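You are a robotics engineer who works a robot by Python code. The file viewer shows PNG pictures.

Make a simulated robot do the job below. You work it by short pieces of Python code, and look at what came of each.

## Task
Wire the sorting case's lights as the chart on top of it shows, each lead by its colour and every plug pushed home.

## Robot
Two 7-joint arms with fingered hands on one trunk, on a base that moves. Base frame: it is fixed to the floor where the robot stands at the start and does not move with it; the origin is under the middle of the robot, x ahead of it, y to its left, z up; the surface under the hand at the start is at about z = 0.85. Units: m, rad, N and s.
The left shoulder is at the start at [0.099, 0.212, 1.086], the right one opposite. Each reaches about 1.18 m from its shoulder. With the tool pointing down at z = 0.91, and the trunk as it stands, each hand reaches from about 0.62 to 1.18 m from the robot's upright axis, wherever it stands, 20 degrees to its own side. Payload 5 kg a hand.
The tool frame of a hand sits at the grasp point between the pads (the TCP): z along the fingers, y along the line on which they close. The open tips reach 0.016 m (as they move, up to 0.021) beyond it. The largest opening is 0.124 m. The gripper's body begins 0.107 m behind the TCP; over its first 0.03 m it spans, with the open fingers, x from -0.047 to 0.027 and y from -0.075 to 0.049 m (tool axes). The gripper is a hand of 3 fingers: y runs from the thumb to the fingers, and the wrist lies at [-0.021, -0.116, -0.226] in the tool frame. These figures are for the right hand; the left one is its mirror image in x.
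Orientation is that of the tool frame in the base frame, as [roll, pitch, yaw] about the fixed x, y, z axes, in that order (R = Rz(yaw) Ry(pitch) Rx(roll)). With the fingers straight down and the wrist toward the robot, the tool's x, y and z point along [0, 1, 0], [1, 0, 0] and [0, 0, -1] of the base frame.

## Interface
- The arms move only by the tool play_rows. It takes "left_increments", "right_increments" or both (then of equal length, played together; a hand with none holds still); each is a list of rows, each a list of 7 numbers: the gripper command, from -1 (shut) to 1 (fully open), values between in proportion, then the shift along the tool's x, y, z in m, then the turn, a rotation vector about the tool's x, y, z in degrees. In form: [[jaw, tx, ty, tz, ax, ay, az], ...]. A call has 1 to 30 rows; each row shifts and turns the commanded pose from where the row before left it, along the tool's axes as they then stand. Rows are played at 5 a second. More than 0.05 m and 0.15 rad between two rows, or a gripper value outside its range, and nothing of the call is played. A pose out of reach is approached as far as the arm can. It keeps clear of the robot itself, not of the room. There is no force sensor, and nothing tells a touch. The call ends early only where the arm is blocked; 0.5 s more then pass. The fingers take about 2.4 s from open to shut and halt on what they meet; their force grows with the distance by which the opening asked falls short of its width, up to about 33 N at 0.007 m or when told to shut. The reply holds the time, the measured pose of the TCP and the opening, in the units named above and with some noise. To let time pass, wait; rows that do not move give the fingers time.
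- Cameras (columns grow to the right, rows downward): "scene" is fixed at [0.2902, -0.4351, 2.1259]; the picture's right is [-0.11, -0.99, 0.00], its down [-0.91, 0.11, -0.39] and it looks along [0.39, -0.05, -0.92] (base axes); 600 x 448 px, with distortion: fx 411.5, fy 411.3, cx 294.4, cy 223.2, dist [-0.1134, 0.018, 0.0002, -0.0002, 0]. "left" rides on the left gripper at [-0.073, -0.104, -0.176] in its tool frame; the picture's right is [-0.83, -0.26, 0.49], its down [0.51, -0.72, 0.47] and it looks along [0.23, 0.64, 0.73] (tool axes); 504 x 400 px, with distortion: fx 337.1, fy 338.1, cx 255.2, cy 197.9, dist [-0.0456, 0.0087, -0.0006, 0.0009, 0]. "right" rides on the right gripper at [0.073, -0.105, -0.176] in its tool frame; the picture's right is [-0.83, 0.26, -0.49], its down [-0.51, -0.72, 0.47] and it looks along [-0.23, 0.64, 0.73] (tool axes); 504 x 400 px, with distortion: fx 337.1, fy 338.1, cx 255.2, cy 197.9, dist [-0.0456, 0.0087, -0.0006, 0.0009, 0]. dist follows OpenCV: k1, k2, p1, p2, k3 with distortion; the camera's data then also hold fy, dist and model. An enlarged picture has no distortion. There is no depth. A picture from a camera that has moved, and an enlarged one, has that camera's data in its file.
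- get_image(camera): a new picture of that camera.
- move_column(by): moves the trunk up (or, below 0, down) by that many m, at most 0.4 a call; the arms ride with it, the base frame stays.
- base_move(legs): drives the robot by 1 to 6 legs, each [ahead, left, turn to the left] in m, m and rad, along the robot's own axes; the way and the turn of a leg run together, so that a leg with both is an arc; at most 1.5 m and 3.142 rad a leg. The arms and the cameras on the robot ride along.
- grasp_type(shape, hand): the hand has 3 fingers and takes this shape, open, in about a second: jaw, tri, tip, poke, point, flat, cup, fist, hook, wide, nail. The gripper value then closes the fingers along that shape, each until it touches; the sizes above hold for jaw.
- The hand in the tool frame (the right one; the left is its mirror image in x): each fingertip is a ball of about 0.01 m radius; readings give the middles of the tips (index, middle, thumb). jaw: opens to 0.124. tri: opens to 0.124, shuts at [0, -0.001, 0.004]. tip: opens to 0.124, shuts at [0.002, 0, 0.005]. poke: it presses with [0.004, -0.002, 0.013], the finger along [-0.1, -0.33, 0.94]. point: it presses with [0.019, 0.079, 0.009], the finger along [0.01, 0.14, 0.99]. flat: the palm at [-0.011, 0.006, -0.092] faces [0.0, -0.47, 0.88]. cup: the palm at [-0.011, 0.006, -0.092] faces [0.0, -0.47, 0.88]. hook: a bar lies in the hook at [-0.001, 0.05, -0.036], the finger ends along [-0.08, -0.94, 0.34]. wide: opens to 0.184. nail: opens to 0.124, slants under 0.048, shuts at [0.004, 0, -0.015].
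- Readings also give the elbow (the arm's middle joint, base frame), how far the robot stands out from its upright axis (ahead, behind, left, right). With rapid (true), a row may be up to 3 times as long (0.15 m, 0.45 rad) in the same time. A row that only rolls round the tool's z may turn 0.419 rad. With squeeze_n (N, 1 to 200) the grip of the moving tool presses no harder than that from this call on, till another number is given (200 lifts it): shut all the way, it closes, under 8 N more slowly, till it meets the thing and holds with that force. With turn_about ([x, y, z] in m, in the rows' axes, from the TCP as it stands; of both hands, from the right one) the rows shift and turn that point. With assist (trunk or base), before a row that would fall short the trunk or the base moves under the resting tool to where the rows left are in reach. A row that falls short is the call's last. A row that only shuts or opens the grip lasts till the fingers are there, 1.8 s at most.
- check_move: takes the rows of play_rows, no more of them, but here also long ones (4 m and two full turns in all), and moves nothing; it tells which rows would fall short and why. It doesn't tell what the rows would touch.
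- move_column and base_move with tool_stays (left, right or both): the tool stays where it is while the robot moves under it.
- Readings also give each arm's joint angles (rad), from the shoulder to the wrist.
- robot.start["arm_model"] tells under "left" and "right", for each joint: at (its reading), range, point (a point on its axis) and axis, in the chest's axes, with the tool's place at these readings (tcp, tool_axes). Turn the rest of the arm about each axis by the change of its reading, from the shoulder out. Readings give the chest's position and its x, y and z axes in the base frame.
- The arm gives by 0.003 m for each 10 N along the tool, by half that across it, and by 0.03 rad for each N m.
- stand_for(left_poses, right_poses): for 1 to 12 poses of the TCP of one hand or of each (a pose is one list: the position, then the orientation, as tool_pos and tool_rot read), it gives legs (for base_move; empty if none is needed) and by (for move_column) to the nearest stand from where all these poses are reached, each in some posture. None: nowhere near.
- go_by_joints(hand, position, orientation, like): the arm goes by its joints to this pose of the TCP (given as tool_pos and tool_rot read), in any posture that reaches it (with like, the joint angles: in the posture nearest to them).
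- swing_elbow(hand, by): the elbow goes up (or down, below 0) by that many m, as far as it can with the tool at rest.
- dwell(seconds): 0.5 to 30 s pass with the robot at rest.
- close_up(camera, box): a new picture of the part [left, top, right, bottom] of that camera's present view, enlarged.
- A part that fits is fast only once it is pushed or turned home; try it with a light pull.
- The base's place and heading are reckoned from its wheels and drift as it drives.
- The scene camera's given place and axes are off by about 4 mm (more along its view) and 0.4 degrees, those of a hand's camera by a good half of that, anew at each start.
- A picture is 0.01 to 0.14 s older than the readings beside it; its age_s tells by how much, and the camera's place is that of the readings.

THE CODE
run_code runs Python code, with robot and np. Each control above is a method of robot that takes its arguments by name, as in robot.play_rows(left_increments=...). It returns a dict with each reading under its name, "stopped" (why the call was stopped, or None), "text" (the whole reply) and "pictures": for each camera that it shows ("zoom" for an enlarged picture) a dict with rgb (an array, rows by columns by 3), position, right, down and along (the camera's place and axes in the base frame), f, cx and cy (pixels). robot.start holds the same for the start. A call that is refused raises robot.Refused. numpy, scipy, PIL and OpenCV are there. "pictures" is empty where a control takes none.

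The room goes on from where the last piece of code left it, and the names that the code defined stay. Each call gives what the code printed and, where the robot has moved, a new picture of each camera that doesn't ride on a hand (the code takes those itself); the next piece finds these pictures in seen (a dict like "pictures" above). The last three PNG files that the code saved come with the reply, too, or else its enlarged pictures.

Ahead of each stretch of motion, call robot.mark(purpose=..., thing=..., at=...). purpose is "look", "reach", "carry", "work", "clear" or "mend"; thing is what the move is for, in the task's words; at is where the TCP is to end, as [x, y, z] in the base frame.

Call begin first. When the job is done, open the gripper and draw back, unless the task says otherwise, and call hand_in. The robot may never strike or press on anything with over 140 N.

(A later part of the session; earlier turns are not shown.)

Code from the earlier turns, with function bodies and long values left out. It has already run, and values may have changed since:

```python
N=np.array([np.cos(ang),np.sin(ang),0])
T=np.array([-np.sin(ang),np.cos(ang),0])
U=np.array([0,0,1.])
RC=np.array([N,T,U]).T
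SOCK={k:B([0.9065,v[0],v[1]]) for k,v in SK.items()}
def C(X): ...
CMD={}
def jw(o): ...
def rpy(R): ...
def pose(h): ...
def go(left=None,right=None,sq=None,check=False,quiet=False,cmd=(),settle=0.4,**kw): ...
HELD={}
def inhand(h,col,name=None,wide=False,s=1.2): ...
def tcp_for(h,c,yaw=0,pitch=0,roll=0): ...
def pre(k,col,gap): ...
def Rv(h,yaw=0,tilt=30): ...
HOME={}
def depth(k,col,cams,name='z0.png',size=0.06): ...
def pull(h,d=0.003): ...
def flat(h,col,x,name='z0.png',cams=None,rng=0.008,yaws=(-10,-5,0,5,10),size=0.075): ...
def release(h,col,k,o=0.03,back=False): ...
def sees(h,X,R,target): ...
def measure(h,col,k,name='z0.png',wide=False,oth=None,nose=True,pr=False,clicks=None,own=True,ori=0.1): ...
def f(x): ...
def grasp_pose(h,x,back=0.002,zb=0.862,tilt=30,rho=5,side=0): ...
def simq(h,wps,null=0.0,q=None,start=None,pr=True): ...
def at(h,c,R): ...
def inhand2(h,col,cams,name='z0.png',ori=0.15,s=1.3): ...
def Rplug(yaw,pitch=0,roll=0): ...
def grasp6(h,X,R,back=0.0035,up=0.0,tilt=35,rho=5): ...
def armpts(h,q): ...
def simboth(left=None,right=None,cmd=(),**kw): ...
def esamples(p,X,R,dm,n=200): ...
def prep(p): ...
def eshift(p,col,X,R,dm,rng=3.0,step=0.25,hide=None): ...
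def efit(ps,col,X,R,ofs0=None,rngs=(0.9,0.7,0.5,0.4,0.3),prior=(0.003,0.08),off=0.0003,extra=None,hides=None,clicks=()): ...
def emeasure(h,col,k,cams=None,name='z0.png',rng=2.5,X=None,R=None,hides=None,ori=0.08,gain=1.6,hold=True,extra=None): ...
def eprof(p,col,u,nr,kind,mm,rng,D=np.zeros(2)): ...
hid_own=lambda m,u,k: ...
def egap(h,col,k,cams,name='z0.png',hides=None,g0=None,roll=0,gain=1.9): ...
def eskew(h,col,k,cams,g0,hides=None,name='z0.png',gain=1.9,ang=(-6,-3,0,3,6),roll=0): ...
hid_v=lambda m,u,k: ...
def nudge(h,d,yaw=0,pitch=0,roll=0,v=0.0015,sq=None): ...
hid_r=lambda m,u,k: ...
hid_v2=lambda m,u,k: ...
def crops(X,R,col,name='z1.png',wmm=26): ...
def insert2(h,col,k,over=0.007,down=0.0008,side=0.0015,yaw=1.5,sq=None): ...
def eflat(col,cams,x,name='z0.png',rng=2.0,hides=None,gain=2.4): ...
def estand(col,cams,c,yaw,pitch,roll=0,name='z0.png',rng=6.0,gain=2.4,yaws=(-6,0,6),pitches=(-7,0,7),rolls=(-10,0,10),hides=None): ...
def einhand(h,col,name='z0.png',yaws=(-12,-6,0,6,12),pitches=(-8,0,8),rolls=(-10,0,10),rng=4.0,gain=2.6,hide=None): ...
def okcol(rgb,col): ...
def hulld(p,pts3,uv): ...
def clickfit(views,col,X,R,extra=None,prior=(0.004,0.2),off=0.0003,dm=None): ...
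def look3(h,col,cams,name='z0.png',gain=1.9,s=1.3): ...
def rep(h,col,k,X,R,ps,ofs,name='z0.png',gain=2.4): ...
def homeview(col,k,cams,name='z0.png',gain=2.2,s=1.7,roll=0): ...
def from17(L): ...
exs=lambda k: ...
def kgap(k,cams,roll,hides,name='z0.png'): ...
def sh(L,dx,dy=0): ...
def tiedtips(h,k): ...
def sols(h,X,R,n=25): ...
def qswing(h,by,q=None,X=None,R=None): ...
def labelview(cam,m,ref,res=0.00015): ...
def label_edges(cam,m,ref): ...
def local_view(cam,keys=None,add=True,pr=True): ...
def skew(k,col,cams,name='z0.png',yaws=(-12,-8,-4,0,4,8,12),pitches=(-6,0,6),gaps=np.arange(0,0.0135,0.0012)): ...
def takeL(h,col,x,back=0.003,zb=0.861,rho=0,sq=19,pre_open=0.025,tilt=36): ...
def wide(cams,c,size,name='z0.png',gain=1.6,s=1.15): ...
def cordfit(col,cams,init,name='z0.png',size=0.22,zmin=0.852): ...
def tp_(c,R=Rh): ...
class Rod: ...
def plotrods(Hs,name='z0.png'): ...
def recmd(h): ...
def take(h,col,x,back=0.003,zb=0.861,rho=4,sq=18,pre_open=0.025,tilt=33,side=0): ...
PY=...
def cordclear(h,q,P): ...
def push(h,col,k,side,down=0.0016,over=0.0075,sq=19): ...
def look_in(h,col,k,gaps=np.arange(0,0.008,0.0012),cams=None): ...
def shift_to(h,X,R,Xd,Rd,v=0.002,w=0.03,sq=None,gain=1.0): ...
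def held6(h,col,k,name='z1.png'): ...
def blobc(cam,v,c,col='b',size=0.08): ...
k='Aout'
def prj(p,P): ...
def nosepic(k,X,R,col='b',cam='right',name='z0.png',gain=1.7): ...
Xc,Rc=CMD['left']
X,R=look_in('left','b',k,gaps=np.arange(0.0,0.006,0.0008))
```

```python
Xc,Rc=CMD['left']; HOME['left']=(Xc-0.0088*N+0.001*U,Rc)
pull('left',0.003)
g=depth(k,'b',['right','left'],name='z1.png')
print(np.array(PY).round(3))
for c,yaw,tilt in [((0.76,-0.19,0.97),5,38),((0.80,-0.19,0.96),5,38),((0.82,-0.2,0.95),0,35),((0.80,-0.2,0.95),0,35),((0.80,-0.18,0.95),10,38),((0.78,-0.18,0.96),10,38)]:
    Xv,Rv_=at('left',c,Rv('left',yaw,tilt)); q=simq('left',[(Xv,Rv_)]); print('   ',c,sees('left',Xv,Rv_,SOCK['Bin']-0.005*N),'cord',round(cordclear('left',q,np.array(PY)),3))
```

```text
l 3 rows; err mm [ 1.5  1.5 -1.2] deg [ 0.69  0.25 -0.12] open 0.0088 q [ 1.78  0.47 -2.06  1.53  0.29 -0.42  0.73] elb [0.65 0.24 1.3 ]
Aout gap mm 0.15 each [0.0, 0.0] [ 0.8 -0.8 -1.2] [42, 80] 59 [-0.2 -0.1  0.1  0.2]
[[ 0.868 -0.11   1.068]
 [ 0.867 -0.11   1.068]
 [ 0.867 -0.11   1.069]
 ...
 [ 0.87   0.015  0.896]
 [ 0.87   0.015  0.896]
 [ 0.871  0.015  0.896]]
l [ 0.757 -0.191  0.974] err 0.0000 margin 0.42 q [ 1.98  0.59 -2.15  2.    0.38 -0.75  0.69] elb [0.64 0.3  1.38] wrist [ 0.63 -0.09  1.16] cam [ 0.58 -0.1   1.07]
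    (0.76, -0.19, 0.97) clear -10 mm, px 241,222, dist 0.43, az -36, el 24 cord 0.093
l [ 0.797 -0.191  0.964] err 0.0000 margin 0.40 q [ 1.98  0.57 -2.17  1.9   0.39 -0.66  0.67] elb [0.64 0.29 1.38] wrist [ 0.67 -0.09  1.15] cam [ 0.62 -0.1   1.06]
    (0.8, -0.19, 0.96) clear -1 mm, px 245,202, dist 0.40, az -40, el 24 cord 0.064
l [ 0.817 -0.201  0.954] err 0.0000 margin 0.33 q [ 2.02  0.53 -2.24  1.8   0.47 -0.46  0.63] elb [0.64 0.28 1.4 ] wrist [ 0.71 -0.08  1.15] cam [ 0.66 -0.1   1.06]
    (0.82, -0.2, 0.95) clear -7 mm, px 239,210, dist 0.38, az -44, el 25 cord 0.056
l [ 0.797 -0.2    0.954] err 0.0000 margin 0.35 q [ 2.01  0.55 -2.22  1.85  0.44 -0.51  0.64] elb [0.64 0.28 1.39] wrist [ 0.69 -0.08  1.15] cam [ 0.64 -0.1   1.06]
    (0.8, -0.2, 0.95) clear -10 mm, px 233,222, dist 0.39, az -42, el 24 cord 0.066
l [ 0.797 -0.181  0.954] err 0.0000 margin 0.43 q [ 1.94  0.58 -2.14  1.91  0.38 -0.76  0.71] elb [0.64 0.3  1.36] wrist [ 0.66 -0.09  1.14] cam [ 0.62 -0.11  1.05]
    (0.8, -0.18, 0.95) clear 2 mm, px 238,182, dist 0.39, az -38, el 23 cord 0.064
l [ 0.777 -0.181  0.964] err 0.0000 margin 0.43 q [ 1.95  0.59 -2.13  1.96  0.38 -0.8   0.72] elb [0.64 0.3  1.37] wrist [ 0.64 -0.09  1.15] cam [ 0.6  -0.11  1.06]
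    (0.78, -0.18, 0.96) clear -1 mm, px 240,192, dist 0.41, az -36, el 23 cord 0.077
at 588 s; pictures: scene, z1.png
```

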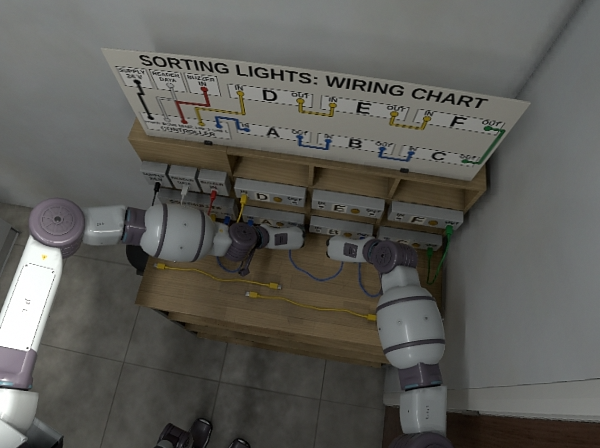

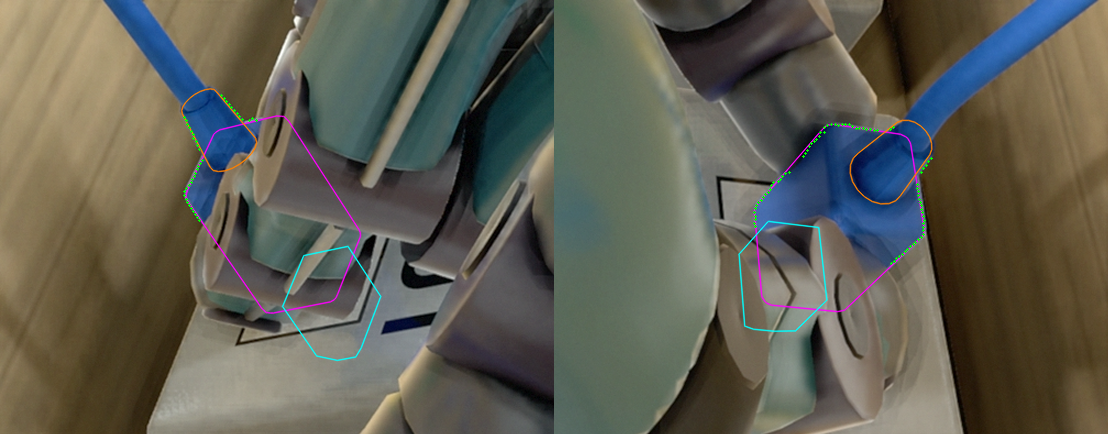

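```python
import re,itertools
PYa=np.array(PY)[::5]; res=[]
XB,RB=tcp_for('right',pre('Bin','b',-0.013)); qB=simq('right',[(XB,RB)]); AB=armpts('right',qB)
for n_,t_,z_,yaw,tilt in itertools.product((0.80,0.82,0.84),(-0.22,-0.20,-0.18),(0.94,0.96,0.98),(0,10,20),(30,38)):
    Xv,Rv_=at('left',(n_,t_,z_),Rv('left',yaw,tilt)); s=sees('left',Xv,Rv_,SOCK['Bin']-0.005*N); cl=int(re.match(r'clear (-?\d+)',s).group(1))
    if cl<8: continue
    q=simq('left',[(Xv,Rv_)],pr=False); cc=cordclear('left',q,PYa)
    gp=min(np.linalg.norm(a-b)-ra-rb for a,ra in armpts('left',q) for b,rb in AB)
    res.append((round(cc,3),round(gp,3),(n_,t_,z_,yaw,tilt),s))
res.sort(key=lambda r:-r[0])
for r in res[:40]: print(r)
```

```text
r [ 0.888 -0.33   0.905] err 0.0000 margin 0.83 q [ 1.37  0.58 -1.28  1.16  2.03 -0.81 -1.79] elb [ 0.35 -0.55  1.16] wrist [ 0.78 -0.47  1.09] cam [ 0.73 -0.44  1.  ]
(np.float64(0.104), np.float64(0.023), (0.8, -0.22, 0.96, 20, 38), 'clear 10 mm, px 257,189, dist 0.37, az -27, el 26')
(np.float64(0.102), np.float64(0.028), (0.8, -0.22, 0.98, 20, 38), 'clear 18 mm, px 273,190, dist 0.38, az -27, el 29')
(np.float64(0.1), np.float64(0.011), (0.82, -0.22, 0.94, 20, 38), 'clear 8 mm, px 248,179, dist 0.34, az -29, el 24')
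(np.float64(0.095), np.float64(0.027), (0.8, -0.22, 0.98, 20, 30), 'clear 10 mm, px 263,197, dist 0.38, az -29, el 32')
(np.float64(0.094), np.float64(0.01), (0.82, -0.22, 0.96, 20, 38), 'clear 16 mm, px 265,181, dist 0.35, az -29, el 27')
(np.float64(0.091), np.float64(0.016), (0.82, -0.22, 0.98, 20, 38), 'clear 25 mm, px 282,182, dist 0.36, az -29, el 30')
(np.float64(0.09), np.float64(0.036), (0.8, -0.22, 0.98, 10, 38), 'clear 8 mm, px 269,212, dist 0.39, az -33, el 28')
(np.float64(0.088), np.float64(0.038), (0.8, -0.2, 0.96, 20, 38), 'clear 13 mm, px 255,173, dist 0.38, az -30, el 25')
(np.float64(0.088), np.float64(0.002), (0.84, -0.22, 0.94, 20, 38), 'clear 15 mm, px 256,170, dist 0.33, az -31, el 26')
(np.float64(0.087), np.float64(0.01), (0.82, -0.22, 0.96, 20, 30), 'clear 10 mm, px 257,186, dist 0.36, az -31, el 31')
(np.float64(0.086), np.float64(0.042), (0.8, -0.2, 0.98, 20, 38), 'clear 21 mm, px 271,174, dist 0.39, az -30, el 28')
(np.float64(0.086), np.float64(0.002), (0.84, -0.22, 0.96, 20, 38), 'clear 24 mm, px 274,172, dist 0.34, az -31, el 29')
(np.float64(0.084), np.float64(0.017), (0.82, -0.22, 0.98, 20, 30), 'clear 18 mm, px 273,189, dist 0.37, az -31, el 34')
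(np.float64(0.083), np.float64(0.028), (0.82, -0.2, 0.94, 20, 38), 'clear 12 mm, px 246,162, dist 0.35, az -32, el 24')
(np.float64(0.082), np.float64(0.008), (0.84, -0.22, 0.98, 20, 38), 'clear 31 mm, px 291,174, dist 0.35, az -31, el 31')
(np.float64(0.08), np.float64(0.003), (0.84, -0.22, 0.96, 20, 30), 'clear 19 mm, px 268,178, dist 0.34, az -33, el 33')
(np.float64(0.079), np.float64(0.042), (0.8, -0.2, 0.98, 20, 30), 'clear 14 mm, px 261,181, dist 0.39, az -32, el 32')
(np.float64(0.079), np.float64(0.023), (0.82, -0.22, 0.98, 10, 38), 'clear 16 mm, px 276,202, dist 0.37, az -35, el 29')
(np.float64(0.078), np.float64(0.055), (0.8, -0.18, 0.94, 20, 38), 'clear 9 mm, px 237,155, dist 0.38, az -33, el 22')
(np.float64(0.077), np.float64(0.028), (0.82, -0.2, 0.96, 20, 38), 'clear 20 mm, px 263,164, dist 0.36, az -32, el 26')
(np.float64(0.076), np.float64(0.01), (0.84, -0.22, 0.98, 20, 30), 'clear 26 mm, px 284,182, dist 0.35, az -33, el 35')
(np.float64(0.076), np.float64(0.021), (0.84, -0.2, 0.94, 20, 38), 'clear 19 mm, px 254,152, dist 0.34, az -34, el 25')
(np.float64(0.075), np.float64(0.05), (0.8, -0.2, 0.98, 10, 38), 'clear 11 mm, px 265,197, dist 0.40, az -36, el 27')
(np.float64(0.075), np.float64(0.027), (0.82, -0.2, 0.94, 20, 30), 'clear 8 mm, px 240,166, dist 0.36, az -34, el 28')
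(np.float64(0.075), np.float64(0.008), (0.84, -0.22, 0.96, 10, 38), 'clear 15 mm, px 268,191, dist 0.35, az -37, el 28')
(np.float64(0.074), np.float64(0.032), (0.82, -0.2, 0.98, 20, 38), 'clear 28 mm, px 279,166, dist 0.37, az -32, el 29')
(np.float64(0.074), np.float64(0.002), (0.84, -0.22, 0.94, 20, 30), 'clear 11 mm, px 251,174, dist 0.33, az -33, el 30')
(np.float64(0.073), np.float64(0.055), (0.8, -0.18, 0.96, 20, 38), 'clear 17 mm, px 253,157, dist 0.39, az -33, el 25')
(np.float64(0.072), np.float64(0.058), (0.8, -0.18, 0.98, 20, 38), 'clear 24 mm, px 268,159, dist 0.40, az -33, el 27')
(np.float64(0.071), np.float64(0.014), (0.84, -0.22, 0.98, 10, 38), 'clear 23 mm, px 284,192, dist 0.36, az -37, el 31')
(np.float64(0.07), np.float64(0.028), (0.82, -0.2, 0.96, 20, 30), 'clear 15 mm, px 256,169, dist 0.36, az -34, el 30')
(np.float64(0.069), np.float64(0.008), (0.84, -0.22, 0.96, 10, 30), 'clear 8 mm, px 259,196, dist 0.35, az -39, el 32')
(np.float64(0.069), np.float64(0.021), (0.84, -0.2, 0.96, 20, 38), 'clear 27 mm, px 271,154, dist 0.35, az -34, el 28')
(np.float64(0.067), np.float64(0.033), (0.82, -0.2, 0.98, 20, 30), 'clear 22 mm, px 271,173, dist 0.38, az -34, el 33')
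(np.float64(0.067), np.float64(0.046), (0.82, -0.18, 0.94, 20, 38), 'clear 15 mm, px 244,146, dist 0.36, az -35, el 23')
(np.float64(0.066), np.float64(0.035), (0.82, -0.2, 0.96, 10, 38), 'clear 10 mm, px 256,186, dist 0.37, az -38, el 26')
(np.float64(0.066), np.float64(0.014), (0.84, -0.22, 0.98, 10, 30), 'clear 16 mm, px 275,199, dist 0.36, az -39, el 35')
(np.float64(0.065), np.float64(0.054), (0.8, -0.18, 0.96, 20, 30), 'clear 11 mm, px 245,162, dist 0.39, az -35, el 28')
(np.float64(0.064), np.float64(0.058), (0.8, -0.18, 0.98, 20, 30), 'clear 18 mm, px 259,166, dist 0.40, az -35, el 31')
(np.float64(0.064), np.float64(0.026), (0.84, -0.2, 0.98, 20, 38), 'clear 34 mm, px 288,157, dist 0.36, az -34, el 31')
at 588 s; pictures: none, as the robot has not moved
```

```python
r2=[r for r in res if r[0]>0.035 and r[1]>0.035]; r2.sort(key=lambda r:int(re.search(r'az (-?\d+)',r[3]).group(1)))
for r in r2[:14]: print(r)
print(PYa[::max(1,len(PYa)//14)].round(3))
Xt,Rt=pose('right'); print(rpy(Rt@HELD['right'][1]))
X,R,p,im=inhand('right','b','z0.png')
```

```text
(np.float64(0.037), np.float64(0.037), (0.84, -0.2, 0.98, 0, 30), 'clear 8 mm, px 263,204, dist 0.38, az -48, el 33')
(np.float64(0.041), np.float64(0.038), (0.84, -0.2, 0.98, 0, 38), 'clear 16 mm, px 274,198, dist 0.38, az -46, el 29')
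(np.float64(0.051), np.float64(0.046), (0.82, -0.2, 0.98, 0, 38), 'clear 8 mm, px 267,210, dist 0.39, az -43, el 28')
(np.float64(0.048), np.float64(0.046), (0.84, -0.18, 0.94, 10, 38), 'clear 12 mm, px 243,159, dist 0.36, az -42, el 23')
(np.float64(0.04), np.float64(0.056), (0.82, -0.18, 0.98, 10, 30), 'clear 13 mm, px 258,180, dist 0.39, az -42, el 31')
(np.float64(0.04), np.float64(0.046), (0.84, -0.18, 0.96, 10, 38), 'clear 20 mm, px 260,161, dist 0.37, az -42, el 26')
(np.float64(0.056), np.float64(0.038), (0.82, -0.2, 0.98, 10, 30), 'clear 10 mm, px 262,194, dist 0.38, az -40, el 32')
(np.float64(0.05), np.float64(0.052), (0.82, -0.18, 0.96, 10, 38), 'clear 12 mm, px 253,172, dist 0.38, az -40, el 25')
(np.float64(0.047), np.float64(0.056), (0.82, -0.18, 0.98, 10, 38), 'clear 20 mm, px 268,173, dist 0.39, az -40, el 28')
(np.float64(0.051), np.float64(0.041), (0.84, -0.18, 0.94, 20, 30), 'clear 19 mm, px 248,140, dist 0.35, az -39, el 28')
(np.float64(0.044), np.float64(0.042), (0.84, -0.18, 0.96, 20, 30), 'clear 26 mm, px 264,144, dist 0.36, az -39, el 31')
(np.float64(0.04), np.float64(0.046), (0.84, -0.18, 0.98, 20, 30), 'clear 33 mm, px 279,149, dist 0.37, az -39, el 33')
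(np.float64(0.063), np.float64(0.039), (0.82, -0.2, 0.98, 10, 38), 'clear 18 mm, px 272,188, dist 0.38, az -38, el 28')
(np.float64(0.061), np.float64(0.065), (0.8, -0.18, 0.98, 10, 38), 'clear 13 mm, px 261,184, dist 0.41, az -38, el 27')
[[ 0.868 -0.11   1.068]
 [ 0.85  -0.109  1.068]
 [ 0.834 -0.107  1.062]
 [ 0.821 -0.102  1.053]
 [ 0.809 -0.094  1.041]
 [ 0.801 -0.084  1.027]
 [ 0.795 -0.073  1.012]
 [ 0.791 -0.061  0.996]
 [ 0.789 -0.049  0.979]
 [ 0.788 -0.037  0.962]
 [ 0.791 -0.026  0.945]
 [ 0.797 -0.015  0.928]
 [ 0.807 -0.005  0.914]
 [ 0.82   0.004  0.903]
 [ 0.837  0.01   0.897]
 [ 0.855  0.014  0.895]]
[-9.   1.8  3.6]
r plug [ 0.8449 -0.4152  0.9721] [-8.3  2.   5.9] tips in plug [[-3.8, 15.2, 4.0], [-3.6, -15.6, 3.6]] {'n': 70, 'med': 0.029, 'sd': array([0.17, 0.15, 0.12, 0.34, 0.17, 0.19])}
at 588 s; pictures: z0.png
```

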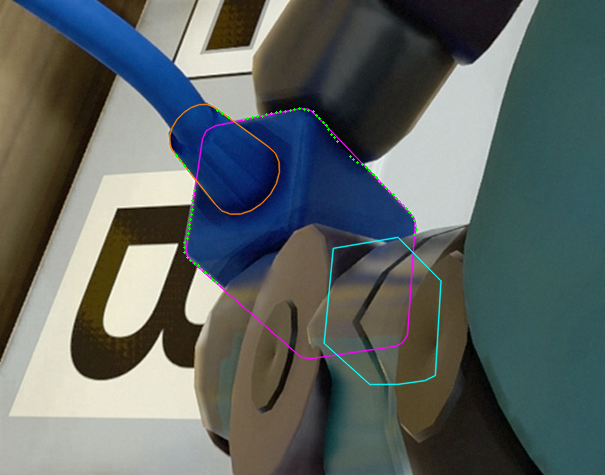

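```python
k='Bin'
Xl,Rl=CMD['left']; Xv,Rv_=at('left',(0.835,-0.19,0.975),Rv('left',3,38))
Lw=[(Xl+0.03*U-0.012*N,Rl,jw(0.032),0.015),(Xv,Rv_,None,0.03)]
XB,RB=tcp_for('right',pre(k,'b',0.005)); Xr,Rr=CMD['right']
Rw=[(Xr+RC@[0.002,0.004,-0.008],Rr,None,0.02),(XB,RB,None,0.025)]
q=simboth(Lw,Rw); print(cordclear('left',q['left'],PYa),sees('left',Xv,Rv_,SOCK['Bin']-0.005*N))
print(C(XB),C(Xr))
```

```text
1: gap 0.056(8,9) wall 0.088 chord 0.185 marg 0.51 0.91 q6 -0.42 -0.95
2: gap 0.053(8,9) wall 0.088 chord 0.180 marg 0.51 0.91 q6 -0.43 -0.95
3: gap 0.049(8,9) wall 0.090 chord 0.172 marg 0.52 0.92 q6 -0.45 -0.95
4: gap 0.045(9,9) wall 0.092 chord 0.164 marg 0.52 0.92 q6 -0.47 -0.95
5: gap 0.035(9,9) wall 0.095 chord 0.156 marg 0.49 0.91 q6 -0.49 -0.91
6: gap 0.029(9,9) wall 0.103 chord 0.151 marg 0.46 0.91 q6 -0.51 -0.87
7: gap 0.035(9,8) wall 0.115 chord 0.154 marg 0.43 0.92 q6 -0.54 -0.81
8: gap 0.035(9,8) wall 0.126 chord 0.162 marg 0.41 0.92 q6 -0.55 -0.77
9: gap 0.037(9,8) wall 0.131 chord 0.166 marg 0.41 0.93 q6 -0.56 -0.76
9: gap 0.037(9,8) wall 0.131 chord 0.166 marg 0.41 0.93 q6 -0.56 -0.76
0.038937731242967746 clear 16 mm, px 267,188, dist 0.38, az -45, el 28
[ 0.8705 -0.3292  0.9039] [ 0.84   -0.4118  0.9789]
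at 588 s; pictures: none, as the robot has not moved
```

```python
release('left','b','Aout',o=0.03)
robot.mark(purpose='carry',thing='blue plug to B IN',at=XB.tolist())
go(left=Lw,right=Rw,sq=18)
X,R=measure('right','b',k,wide=True)
depth('Aout','b',['left','scene'],name='z1.png')
```

```text
l 8 rows; err mm [-0.9  0.6  0.8] deg [-0.07  0.06  0.13] open 0.0313 q [ 2.04  0.56 -2.22  1.83  0.44 -0.54  0.65] elb [0.64 0.29 1.4 ]
r 8 rows; err mm [-0.9  2.5  1.8] deg [ 0.1  -0.05  0.23] open 0.0102 q [ 1.36  0.63 -1.3   1.26  1.97 -0.74 -1.68] elb [ 0.33 -0.57  1.16]
  own [ 0.1 -0.5 -0.1] tip [-4.3  2.1  0.7] 61
  two [ 0.5 -1.4 -0.9] tip [-3.8  2.   0.9] [77, 59] 95
  nose 1 shift mm [0.4 0.6] score 0.41 0.32
r Bin plug [ 1.2 -0.8 -0.1] tip-sock [-3.7  2.7  0.5] tips [[-6.0, 15.0, 5.4], [-5.5, -16.1, 7.1]] [76, 92] 117 [-0.1  0.1 -0.1 -0. ]
Aout gap mm 0.45 each [0.4, 0.0] [ 0.1 -1.3 -1.4] [153, 51] 161 [ 0.  -0.   0.1 -0.1]
at 593 s; pictures: scene, z0.png, z1.png
```

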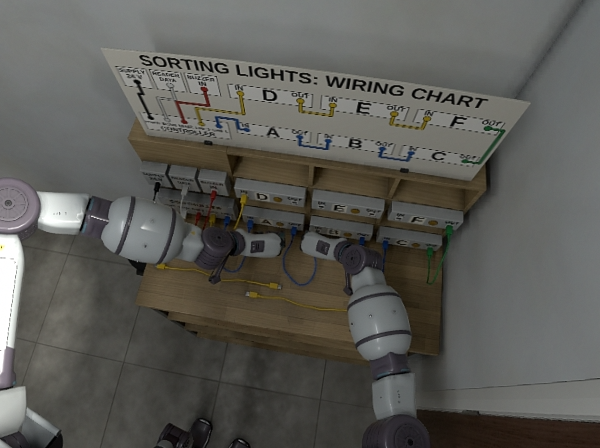

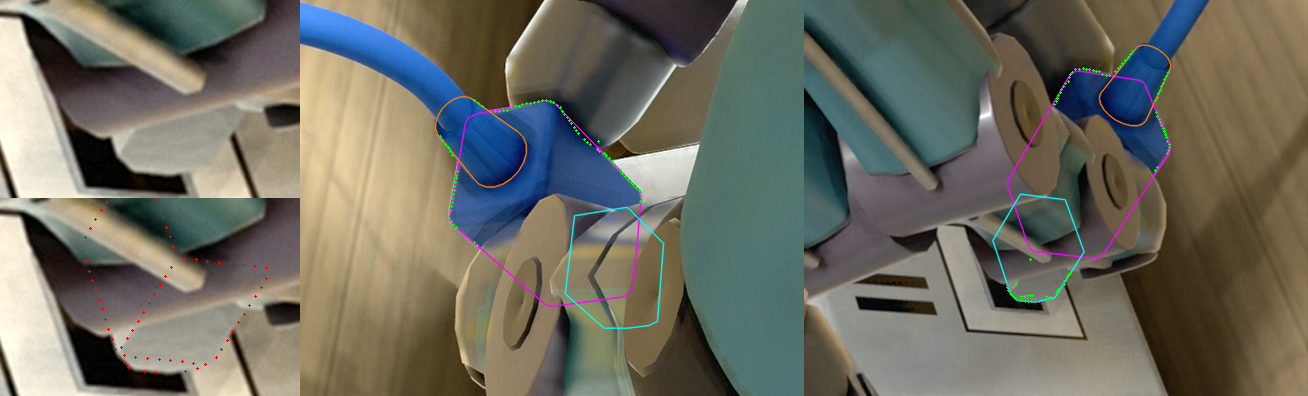

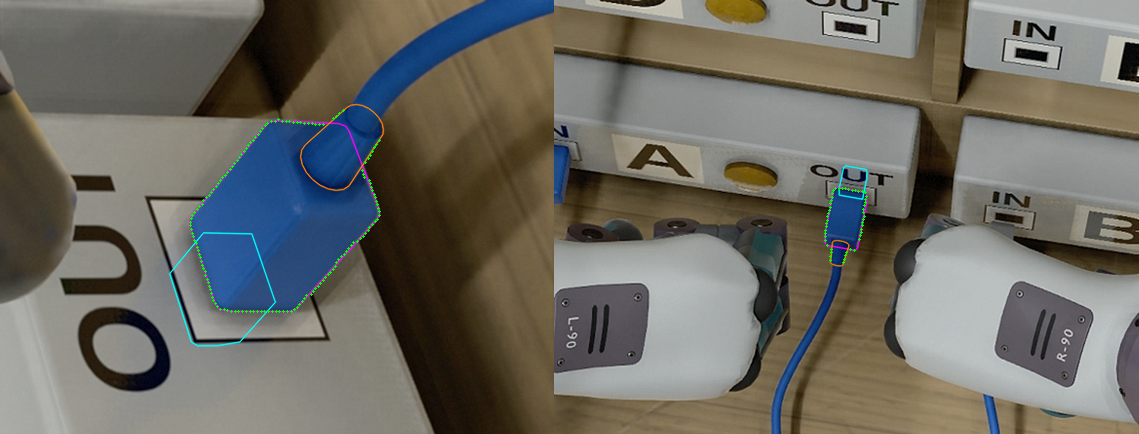

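```python
robot.mark(purpose='work',thing='blue plug into B IN',at=tcp_for('right',pre(k,'b',-0.013))[0].tolist())
nudge('right',[0.0026,-0.0028,-0.0005],yaw=0.4,pitch=1.0,roll=-0.8,v=0.003)
X,R=held6('right','b',k)
nosepic(k,X,R,cam='left')
```

```text
r 2 rows; err mm [-0.9  1.1  1. ] deg [ 0.3  -0.09  0.29] open 0.0108 q [ 1.37  0.62 -1.3   1.24  1.97 -0.77 -1.69] elb [ 0.34 -0.56  1.16]
b plug [ 0.8793 -0.3317  0.8937] [ 0.2 -0.7  0.1] nose over table mm 39.7 {'n': [79, 61], 'inl': 114, 'off': array([-0. , -0.2, -0.2, -0.6])}
tip-sock [-1.2 -0.6 -1.9] tips in plug [[-5.9, 14.2, 6.6], [-5.2, -16.9, 8.1]]
px/mm n,t,z [[-7.2, 12.2], [4.9, 13.7], [-16.2, -1.3]]
at 594 s; pictures: scene, z1.png, z0.png
```

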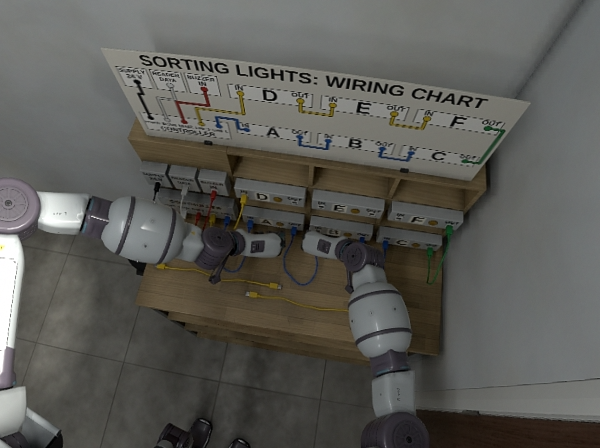

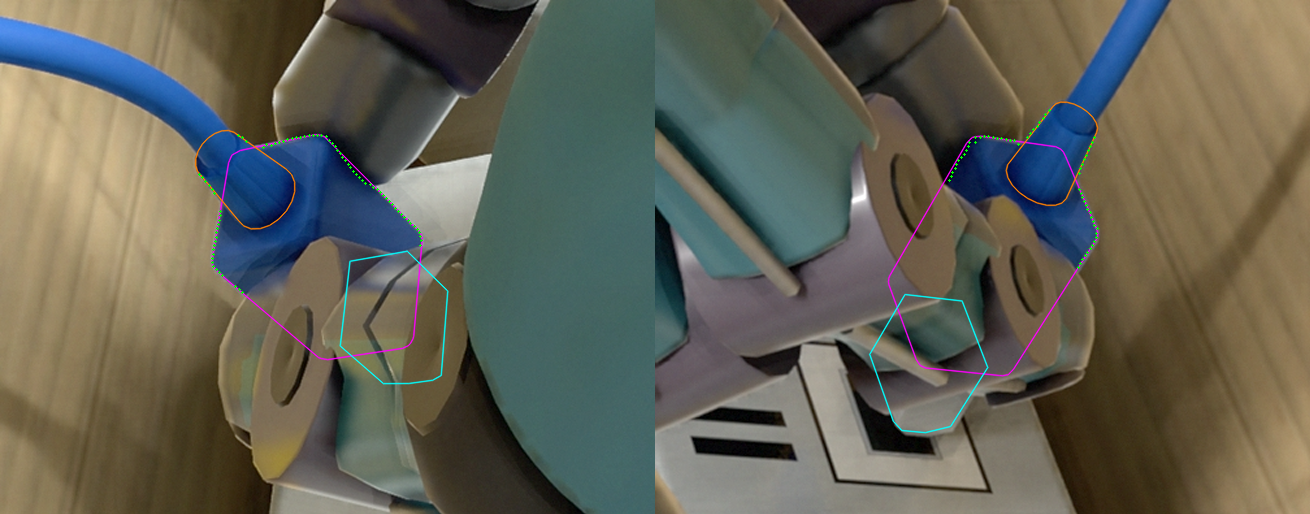

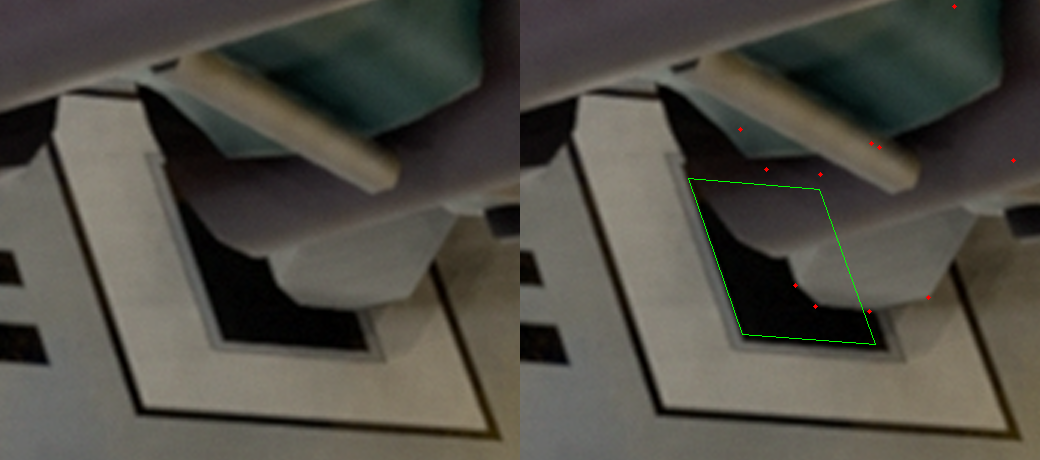

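```python
Xc,Rc=CMD['right']
go(right=[(Xc+RC@[0.0003,0.0007,0.0014],Rc,None,0.002),(Xc+RC@[0.0045,0.0007,0.0015],Rc,None,0.002)],cmd=('right',),ease=False)
X,R=held6('right','b',k)
nosepic(k,X,R,cam='left')
```

```text
r 3 rows; err mm [-0.8  1.3  0.9] deg [ 0.32 -0.06  0.27] open 0.0108 q [ 1.38  0.61 -1.32  1.23  2.   -0.77 -1.7 ] elb [ 0.34 -0.56  1.17]
b plug [ 0.8837 -0.3307  0.8959] [1.5 1.4 0.2] nose over table mm 41.0 {'n': [82, 59], 'inl': 105, 'off': array([ 0.1, -0.3, -0. , -0.4])}
tip-sock [ 3.1  0.4 -0.7] tips in plug [[-5.9, 14.3, 5.3], [-5.3, -16.8, 7.5]]
px/mm n,t,z [[-7.1, 12.1], [4.9, 13.7], [-16.2, -1.3]]
at 595 s; pictures: scene, z1.png, z0.png
```

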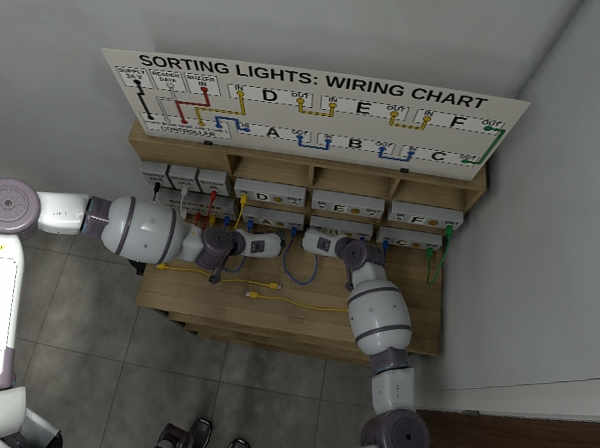

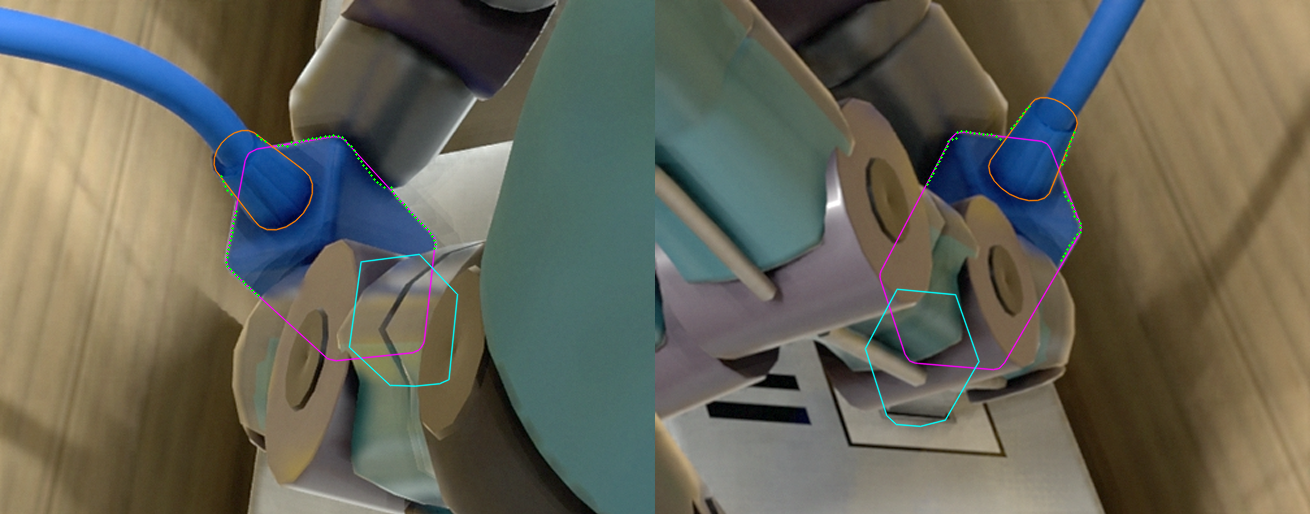

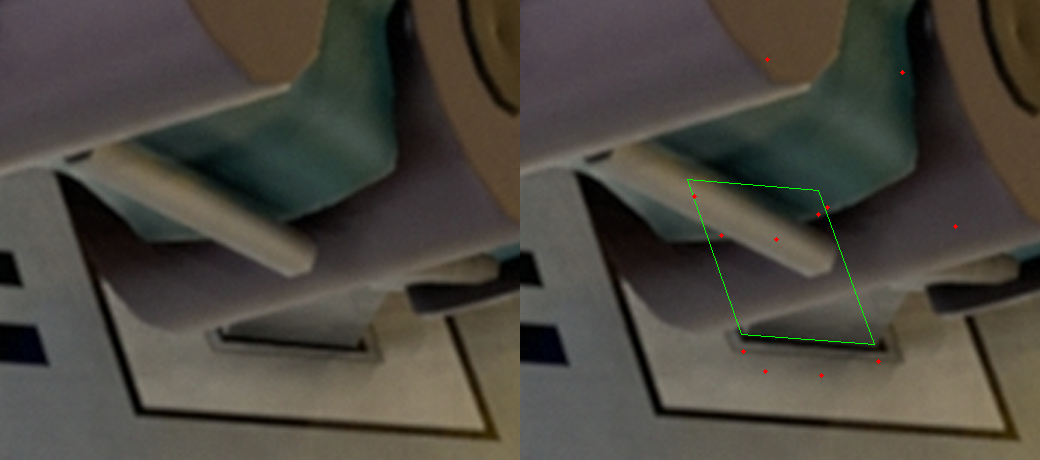

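```python
Xc,Rc=CMD['right']
go(right=[(Xc+RC@[0.005,-0.0002,-0.0005],Rc,None,0.003),(Xc+RC@[0.0155,-0.0008,-0.0021],Rc,None,0.003)],cmd=('right',),ease=False,sq=19)
X,R=look_in('right','b',k,gaps=np.arange(0.0,0.0105,0.001))
```

```text
r 6 rows; err mm [-5.4  2.5  1.6] deg [0.28 0.12 0.41] open 0.0088 q [ 1.38  0.58 -1.31  1.17  2.   -0.79 -1.72] elb [ 0.35 -0.55  1.17]
[(np.float64(0.86), np.float64(1.0), 0, 0), (np.float64(0.86), np.float64(0.0), 0, 0), (np.float64(0.78), np.float64(1.0), 0, -3), (np.float64(0.73), np.float64(2.0), 0, 0)]
Bin front-sock [-0.15 -0.08  0.17] tip-sock [13.  -0.2  0.6] [ 0.6 -2.  -0.5] [70, 55] 87 [ 0. -0.  0. -0.]
tips in plug [[-4.7, 14.8, 4.6], [-3.9, -14.9, 3.2]]
at 597 s; pictures: scene, z0.png
```

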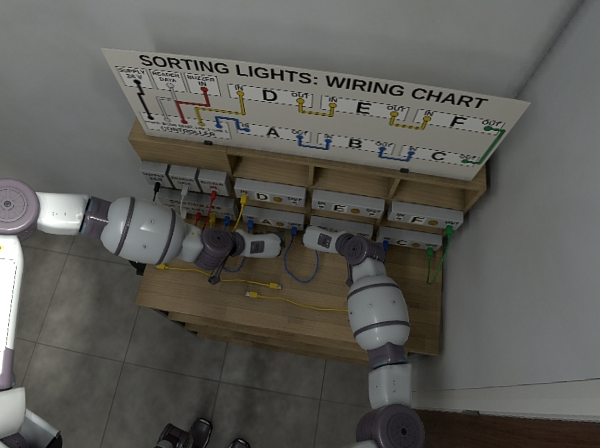

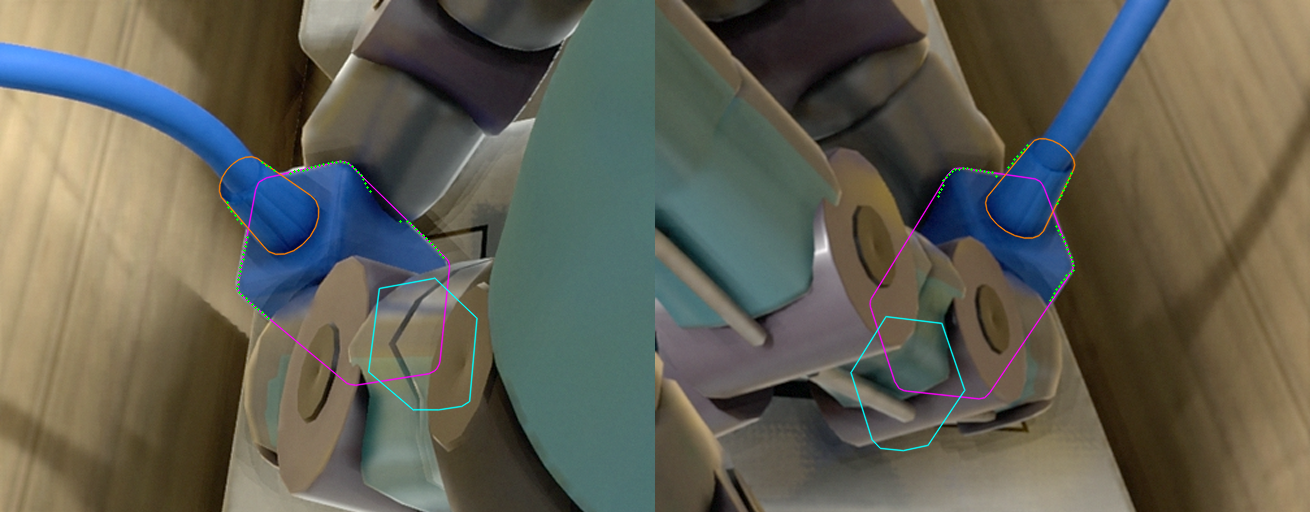

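```python
Xc,Rc=CMD['right']; HOME['right']=(Xc-0.0062*N+0.0012*U+0.0004*T,Rc)
pull('right',0.003)
g=depth(k,'b',['left','right'],name='z1.png')
xL=flat('left','y',np.array([0.674,-0.162,np.radians(90)]),cams=['scene'],name='z0.png',yaws=(-15,-10,-5,0,5,10,15))
```

```text
r 2 rows; err mm [1.2 1.7 0.2] deg [ 0.25 -0.14  0.24] open 0.0083 q [ 1.38  0.6  -1.31  1.19  1.99 -0.78 -1.71] elb [ 0.35 -0.55  1.17]
Bin gap mm 0.31 each [0.8, 0.8] [-0.2 -2.4  0.9] [54, 71] 85 [-0.  -0.   0.1 -0.2]
flat y [ 0.6744 -0.163 ] 88.6 108 0.94
at 597 s; pictures: scene, z1.png, z0.png
```

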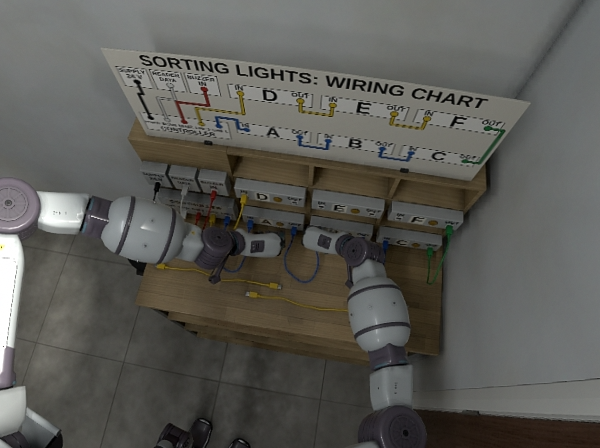

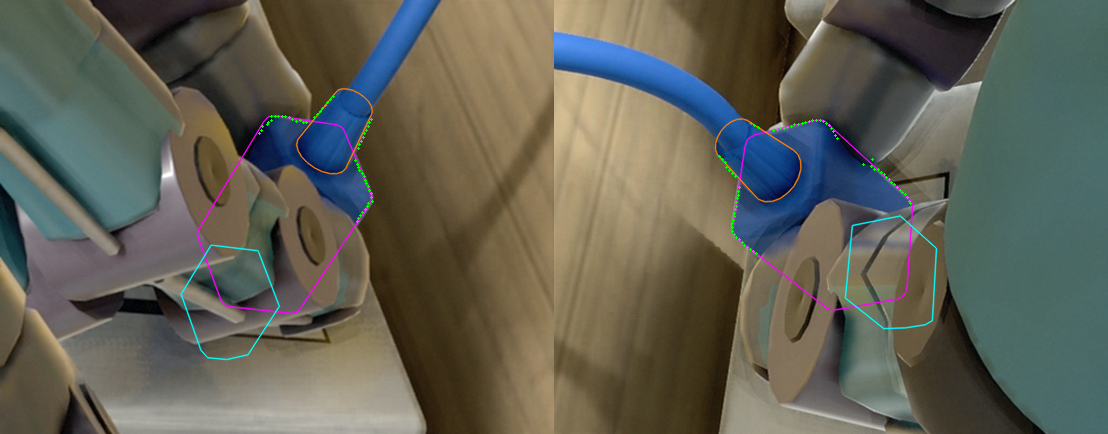

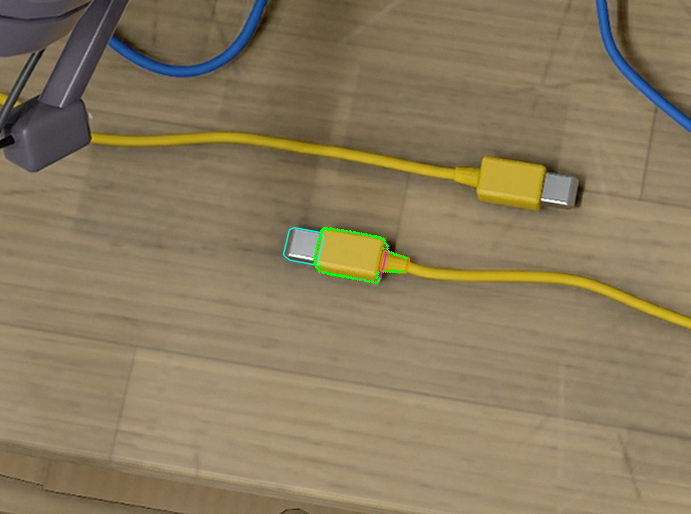

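```python
xR=np.array([0.664,-0.535,np.radians(-90)])
Xr,Rr=CMD['right']; Xg,Rg=grasp_pose('right',xR,back=0.003,zb=0.90,rho=4,tilt=33)
Rw=[(Xr+0.035*U-0.012*N,Rr,jw(0.03),0.02),at('right',(0.78,-0.44,0.955),Rv('right',-35,32))+(None,0.04),at('right',(0.685,-0.52,0.93),Rv('right',-78,33))+(None,0.04),(Xg,Rg,jw(0.027),0.02)]
Xl,Rl=CMD['left']
Lw=[at('left',(0.69,-0.16,0.945),Rv('left',50,33))+(jw(0.027),0.04)]
q=simboth(Lw,Rw); simq('right',Rw,null=0.003); simq('left',Lw,null=0.003)
go(left=Lw,right=Rw,check=True)
```

```text
1: gap 0.041(9,8) wall 0.140 chord 0.170 marg 0.36 0.88 q6 -0.55 -0.78
2: gap 0.041(9,8) wall 0.137 chord 0.168 marg 0.38 0.89 q6 -0.59 -0.79
3: gap 0.042(9,8) wall 0.131 chord 0.166 marg 0.40 0.90 q6 -0.66 -0.79
4: gap 0.044(9,8) wall 0.124 chord 0.165 marg 0.42 0.92 q6 -0.72 -0.79
5: gap 0.045(9,8) wall 0.110 chord 0.167 marg 0.44 1.00 q6 -0.79 -0.72
6: gap 0.055(9,8) wall 0.090 chord 0.180 marg 0.46 1.06 q6 -0.85 -0.64
7: gap 0.073(9,8) wall 0.070 chord 0.199 marg 0.48 0.96 q6 -0.92 -0.58
8: gap 0.091(8,8) wall 0.054 chord 0.223 marg 0.50 0.88 q6 -0.98 -0.55
9: gap 0.106(8,8) wall 0.042 chord 0.244 marg 0.51 0.81 q6 -1.04 -0.57
10: gap 0.117(8,8) wall 0.036 chord 0.258 marg 0.53 0.76 q6 -1.10 -0.61
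11: gap 0.127(8,8) wall 0.032 chord 0.271 marg 0.52 0.71 q6 -1.16 -0.66
12: gap 0.137(8,8) wall 0.030 chord 0.282 marg 0.51 0.67 q6 -1.21 -0.72
13: gap 0.147(8,8) wall 0.028 chord 0.293 marg 0.50 0.64 q6 -1.27 -0.79
14: gap 0.157(8,8) wall 0.028 chord 0.304 marg 0.49 0.62 q6 -1.33 -0.87
15: gap 0.149(12,12) wall 0.028 chord 0.313 marg 0.48 0.60 q6 -1.38 -0.95
16: gap 0.136(12,12) wall 0.030 chord 0.322 marg 0.48 0.58 q6 -1.43 -1.03
17: gap 0.124(12,12) wall 0.031 chord 0.329 marg 0.47 0.57 q6 -1.48 -1.11
18: gap 0.116(12,12) wall 0.034 chord 0.336 marg 0.47 0.56 q6 -1.53 -1.16
19: gap 0.113(12,12) wall 0.036 chord 0.341 marg 0.45 0.57 q6 -1.56 -1.20
20: gap 0.113(12,12) wall 0.037 chord 0.342 marg 0.44 0.57 q6 -1.57 -1.21
20: gap 0.113(12,12) wall 0.037 chord 0.342 marg 0.44 0.57 q6 -1.57 -1.21
r [ 0.872 -0.332  0.939] err 0.0000 margin 0.93 q [ 1.4   0.64 -1.29  1.28  1.93 -0.8  -1.62] elb [ 0.34 -0.57  1.18] wrist [ 0.76 -0.46  1.13] cam [ 0.71 -0.44  1.04]
r [ 0.778 -0.438  0.959] err 0.0000 margin 0.79 q [ 1.49  0.95 -1.48  1.72  1.13 -0.6  -0.53] elb [ 0.23 -0.65  1.24] wrist [ 0.63 -0.47  1.16] cam [ 0.59 -0.43  1.07]
r [ 0.685 -0.517  0.934] err 0.0000 margin 0.57 q [ 1.27  1.03 -1.32  1.94  0.41 -1.09  0.46] elb [ 0.17 -0.66  1.2 ] wrist [ 0.55 -0.44  1.13] cam [ 0.55 -0.39  1.04]
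r [ 0.664 -0.53   0.904] err 0.0000 margin 0.57 q [ 1.17  1.01 -1.29  1.95  0.24 -1.21  0.7 ] elb [ 0.17 -0.66  1.18] wrist [ 0.53 -0.42  1.1 ] cam [ 0.55 -0.37  1.  ]
l [ 0.689 -0.162  0.949] err 0.0000 margin 0.47 q [ 1.81  0.43 -1.99  2.05  0.55 -1.54  1.21] elb [0.65 0.23 1.32] wrist [ 0.53 -0.17  1.15] cam [ 0.51 -0.22  1.06]
20 rows: every row is in reach
left fingertips at the last pose, as now bent (base frame): [[0.636, -0.36, 0.945], [0.6, -0.348, 1.004], [0.606, -0.317, 0.947]]
right fingertips at the last pose, as now bent (base frame): [[0.51, -0.691, 0.901], [0.498, -0.657, 0.972], [0.48, -0.687, 0.904]]
at 597 s; pictures: scene
```

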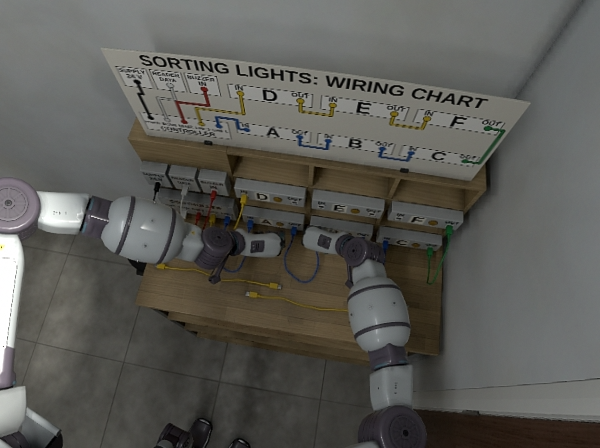

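```python
Rw=[(Xr+0.035*U-0.012*N,Rr,jw(0.03),0.02),at('right',(0.785,-0.42,0.955),Rv('right',-35,32))+(None,0.04),at('right',(0.69,-0.51,0.93),Rv('right',-78,33))+(None,0.04),(Xg,Rg,jw(0.027),0.02)]
release('right','b','Bin',o=0.03)
robot.mark(purpose='reach',thing='yellow lead for E OUT to F IN',at=Xg.tolist())
go(left=Lw,right=Rw)
xR=flat('right','y',xR,cams=['right'],name='z0.png',yaws=(-15,-10,-5,0,5,10,15),rng=0.012)
depth('Bin','b',['scene'],name='z1.png')
```

```text
l 19 rows; err mm [-0.1 -0.7  2.1] deg [-0.1  -0.18 -0.34] open 0.0282 q [ 1.86  0.42 -2.04  2.05  0.57 -1.5   1.26] elb [0.65 0.22 1.34]
r 19 rows; err mm [-4.1 -0.6  1.7] deg [-0.18 -0.11 -0.04] open 0.0275 q [ 1.23  1.03 -1.38  1.96  0.25 -1.21  0.74] elb [ 0.17 -0.66  1.19]
flat y [ 0.6631 -0.5354] -92.0 129 0.95
Bin gap mm 0.66 each [0.4] [-0.4  0.   0.5] [55] 53 [-0.2 -0. ]
at 603 s; pictures: scene, z0.png, z1.png
```

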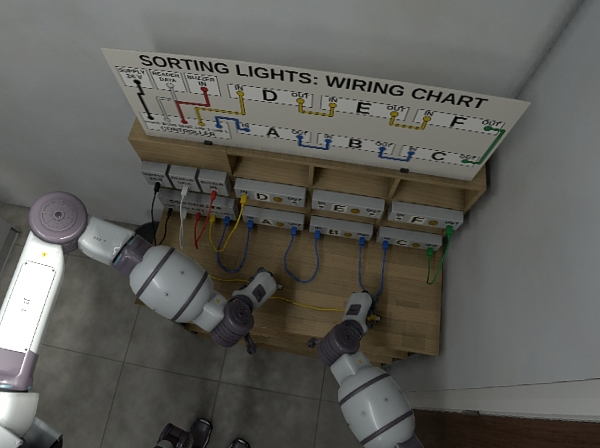

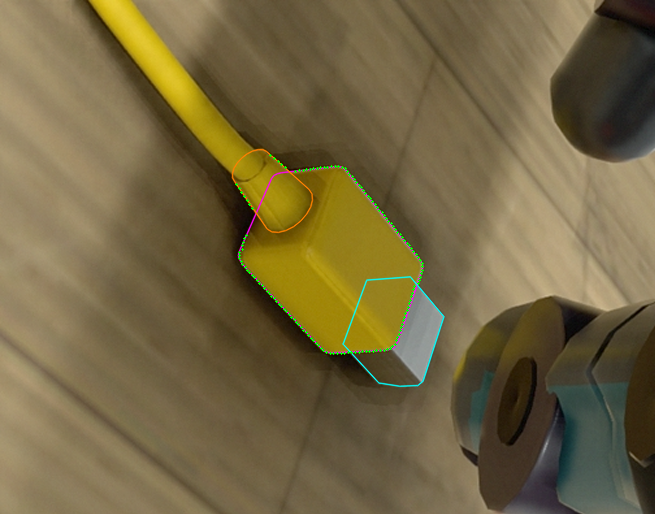

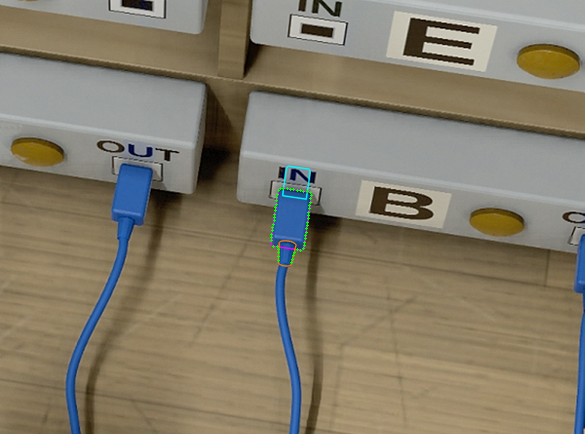

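```python
robot.mark(purpose='reach',thing='yellow plug for F IN',at=grasp_pose('right',xR,back=0.0035,zb=0.861,rho=4,tilt=33)[0].tolist())
take('right','y',xR,back=0.0035,zb=0.8605,rho=4,tilt=33,pre_open=0.026)
X,R,p,im=inhand('right','y','z0.png')
```

```text
r 5 rows; err mm [-1.2  2.3  2. ] deg [-0.13  0.4  -0.38] open 0.0279 q [ 1.21  0.98 -1.4   1.9   0.2  -1.22  0.8 ] elb [ 0.18 -0.65  1.17]
open tips [[-6.9, 22.2, 5.3], [-5.5, -24.4, 5.6]]
r open 0.0098 tips [0.0027, 0.0149, 0.0045] [-0.0021, -0.0151, 0.003] dev [2.3 0.7 3.5]
r open 0.0097 tips [0.0045, 0.0151, 0.0045] [-0.0021, -0.0151, 0.003] dev [2.4 0.7 3.4]
shut tips [[-8.0, 18.1, 5.8], [-3.5, -12.3, 8.6]]
r plug [ 0.6656 -0.5339  0.8599] [ -7.5  -3.5 -93.2] tips in plug [[-6.6, 15.0, 5.1], [-1.3, -15.4, 3.6]] {'n': 49, 'med': 0.028, 'sd': array([0.16, 0.17, 0.14, 0.54, 0.62, 0.79])}
at 607 s; pictures: scene, z0.png
```

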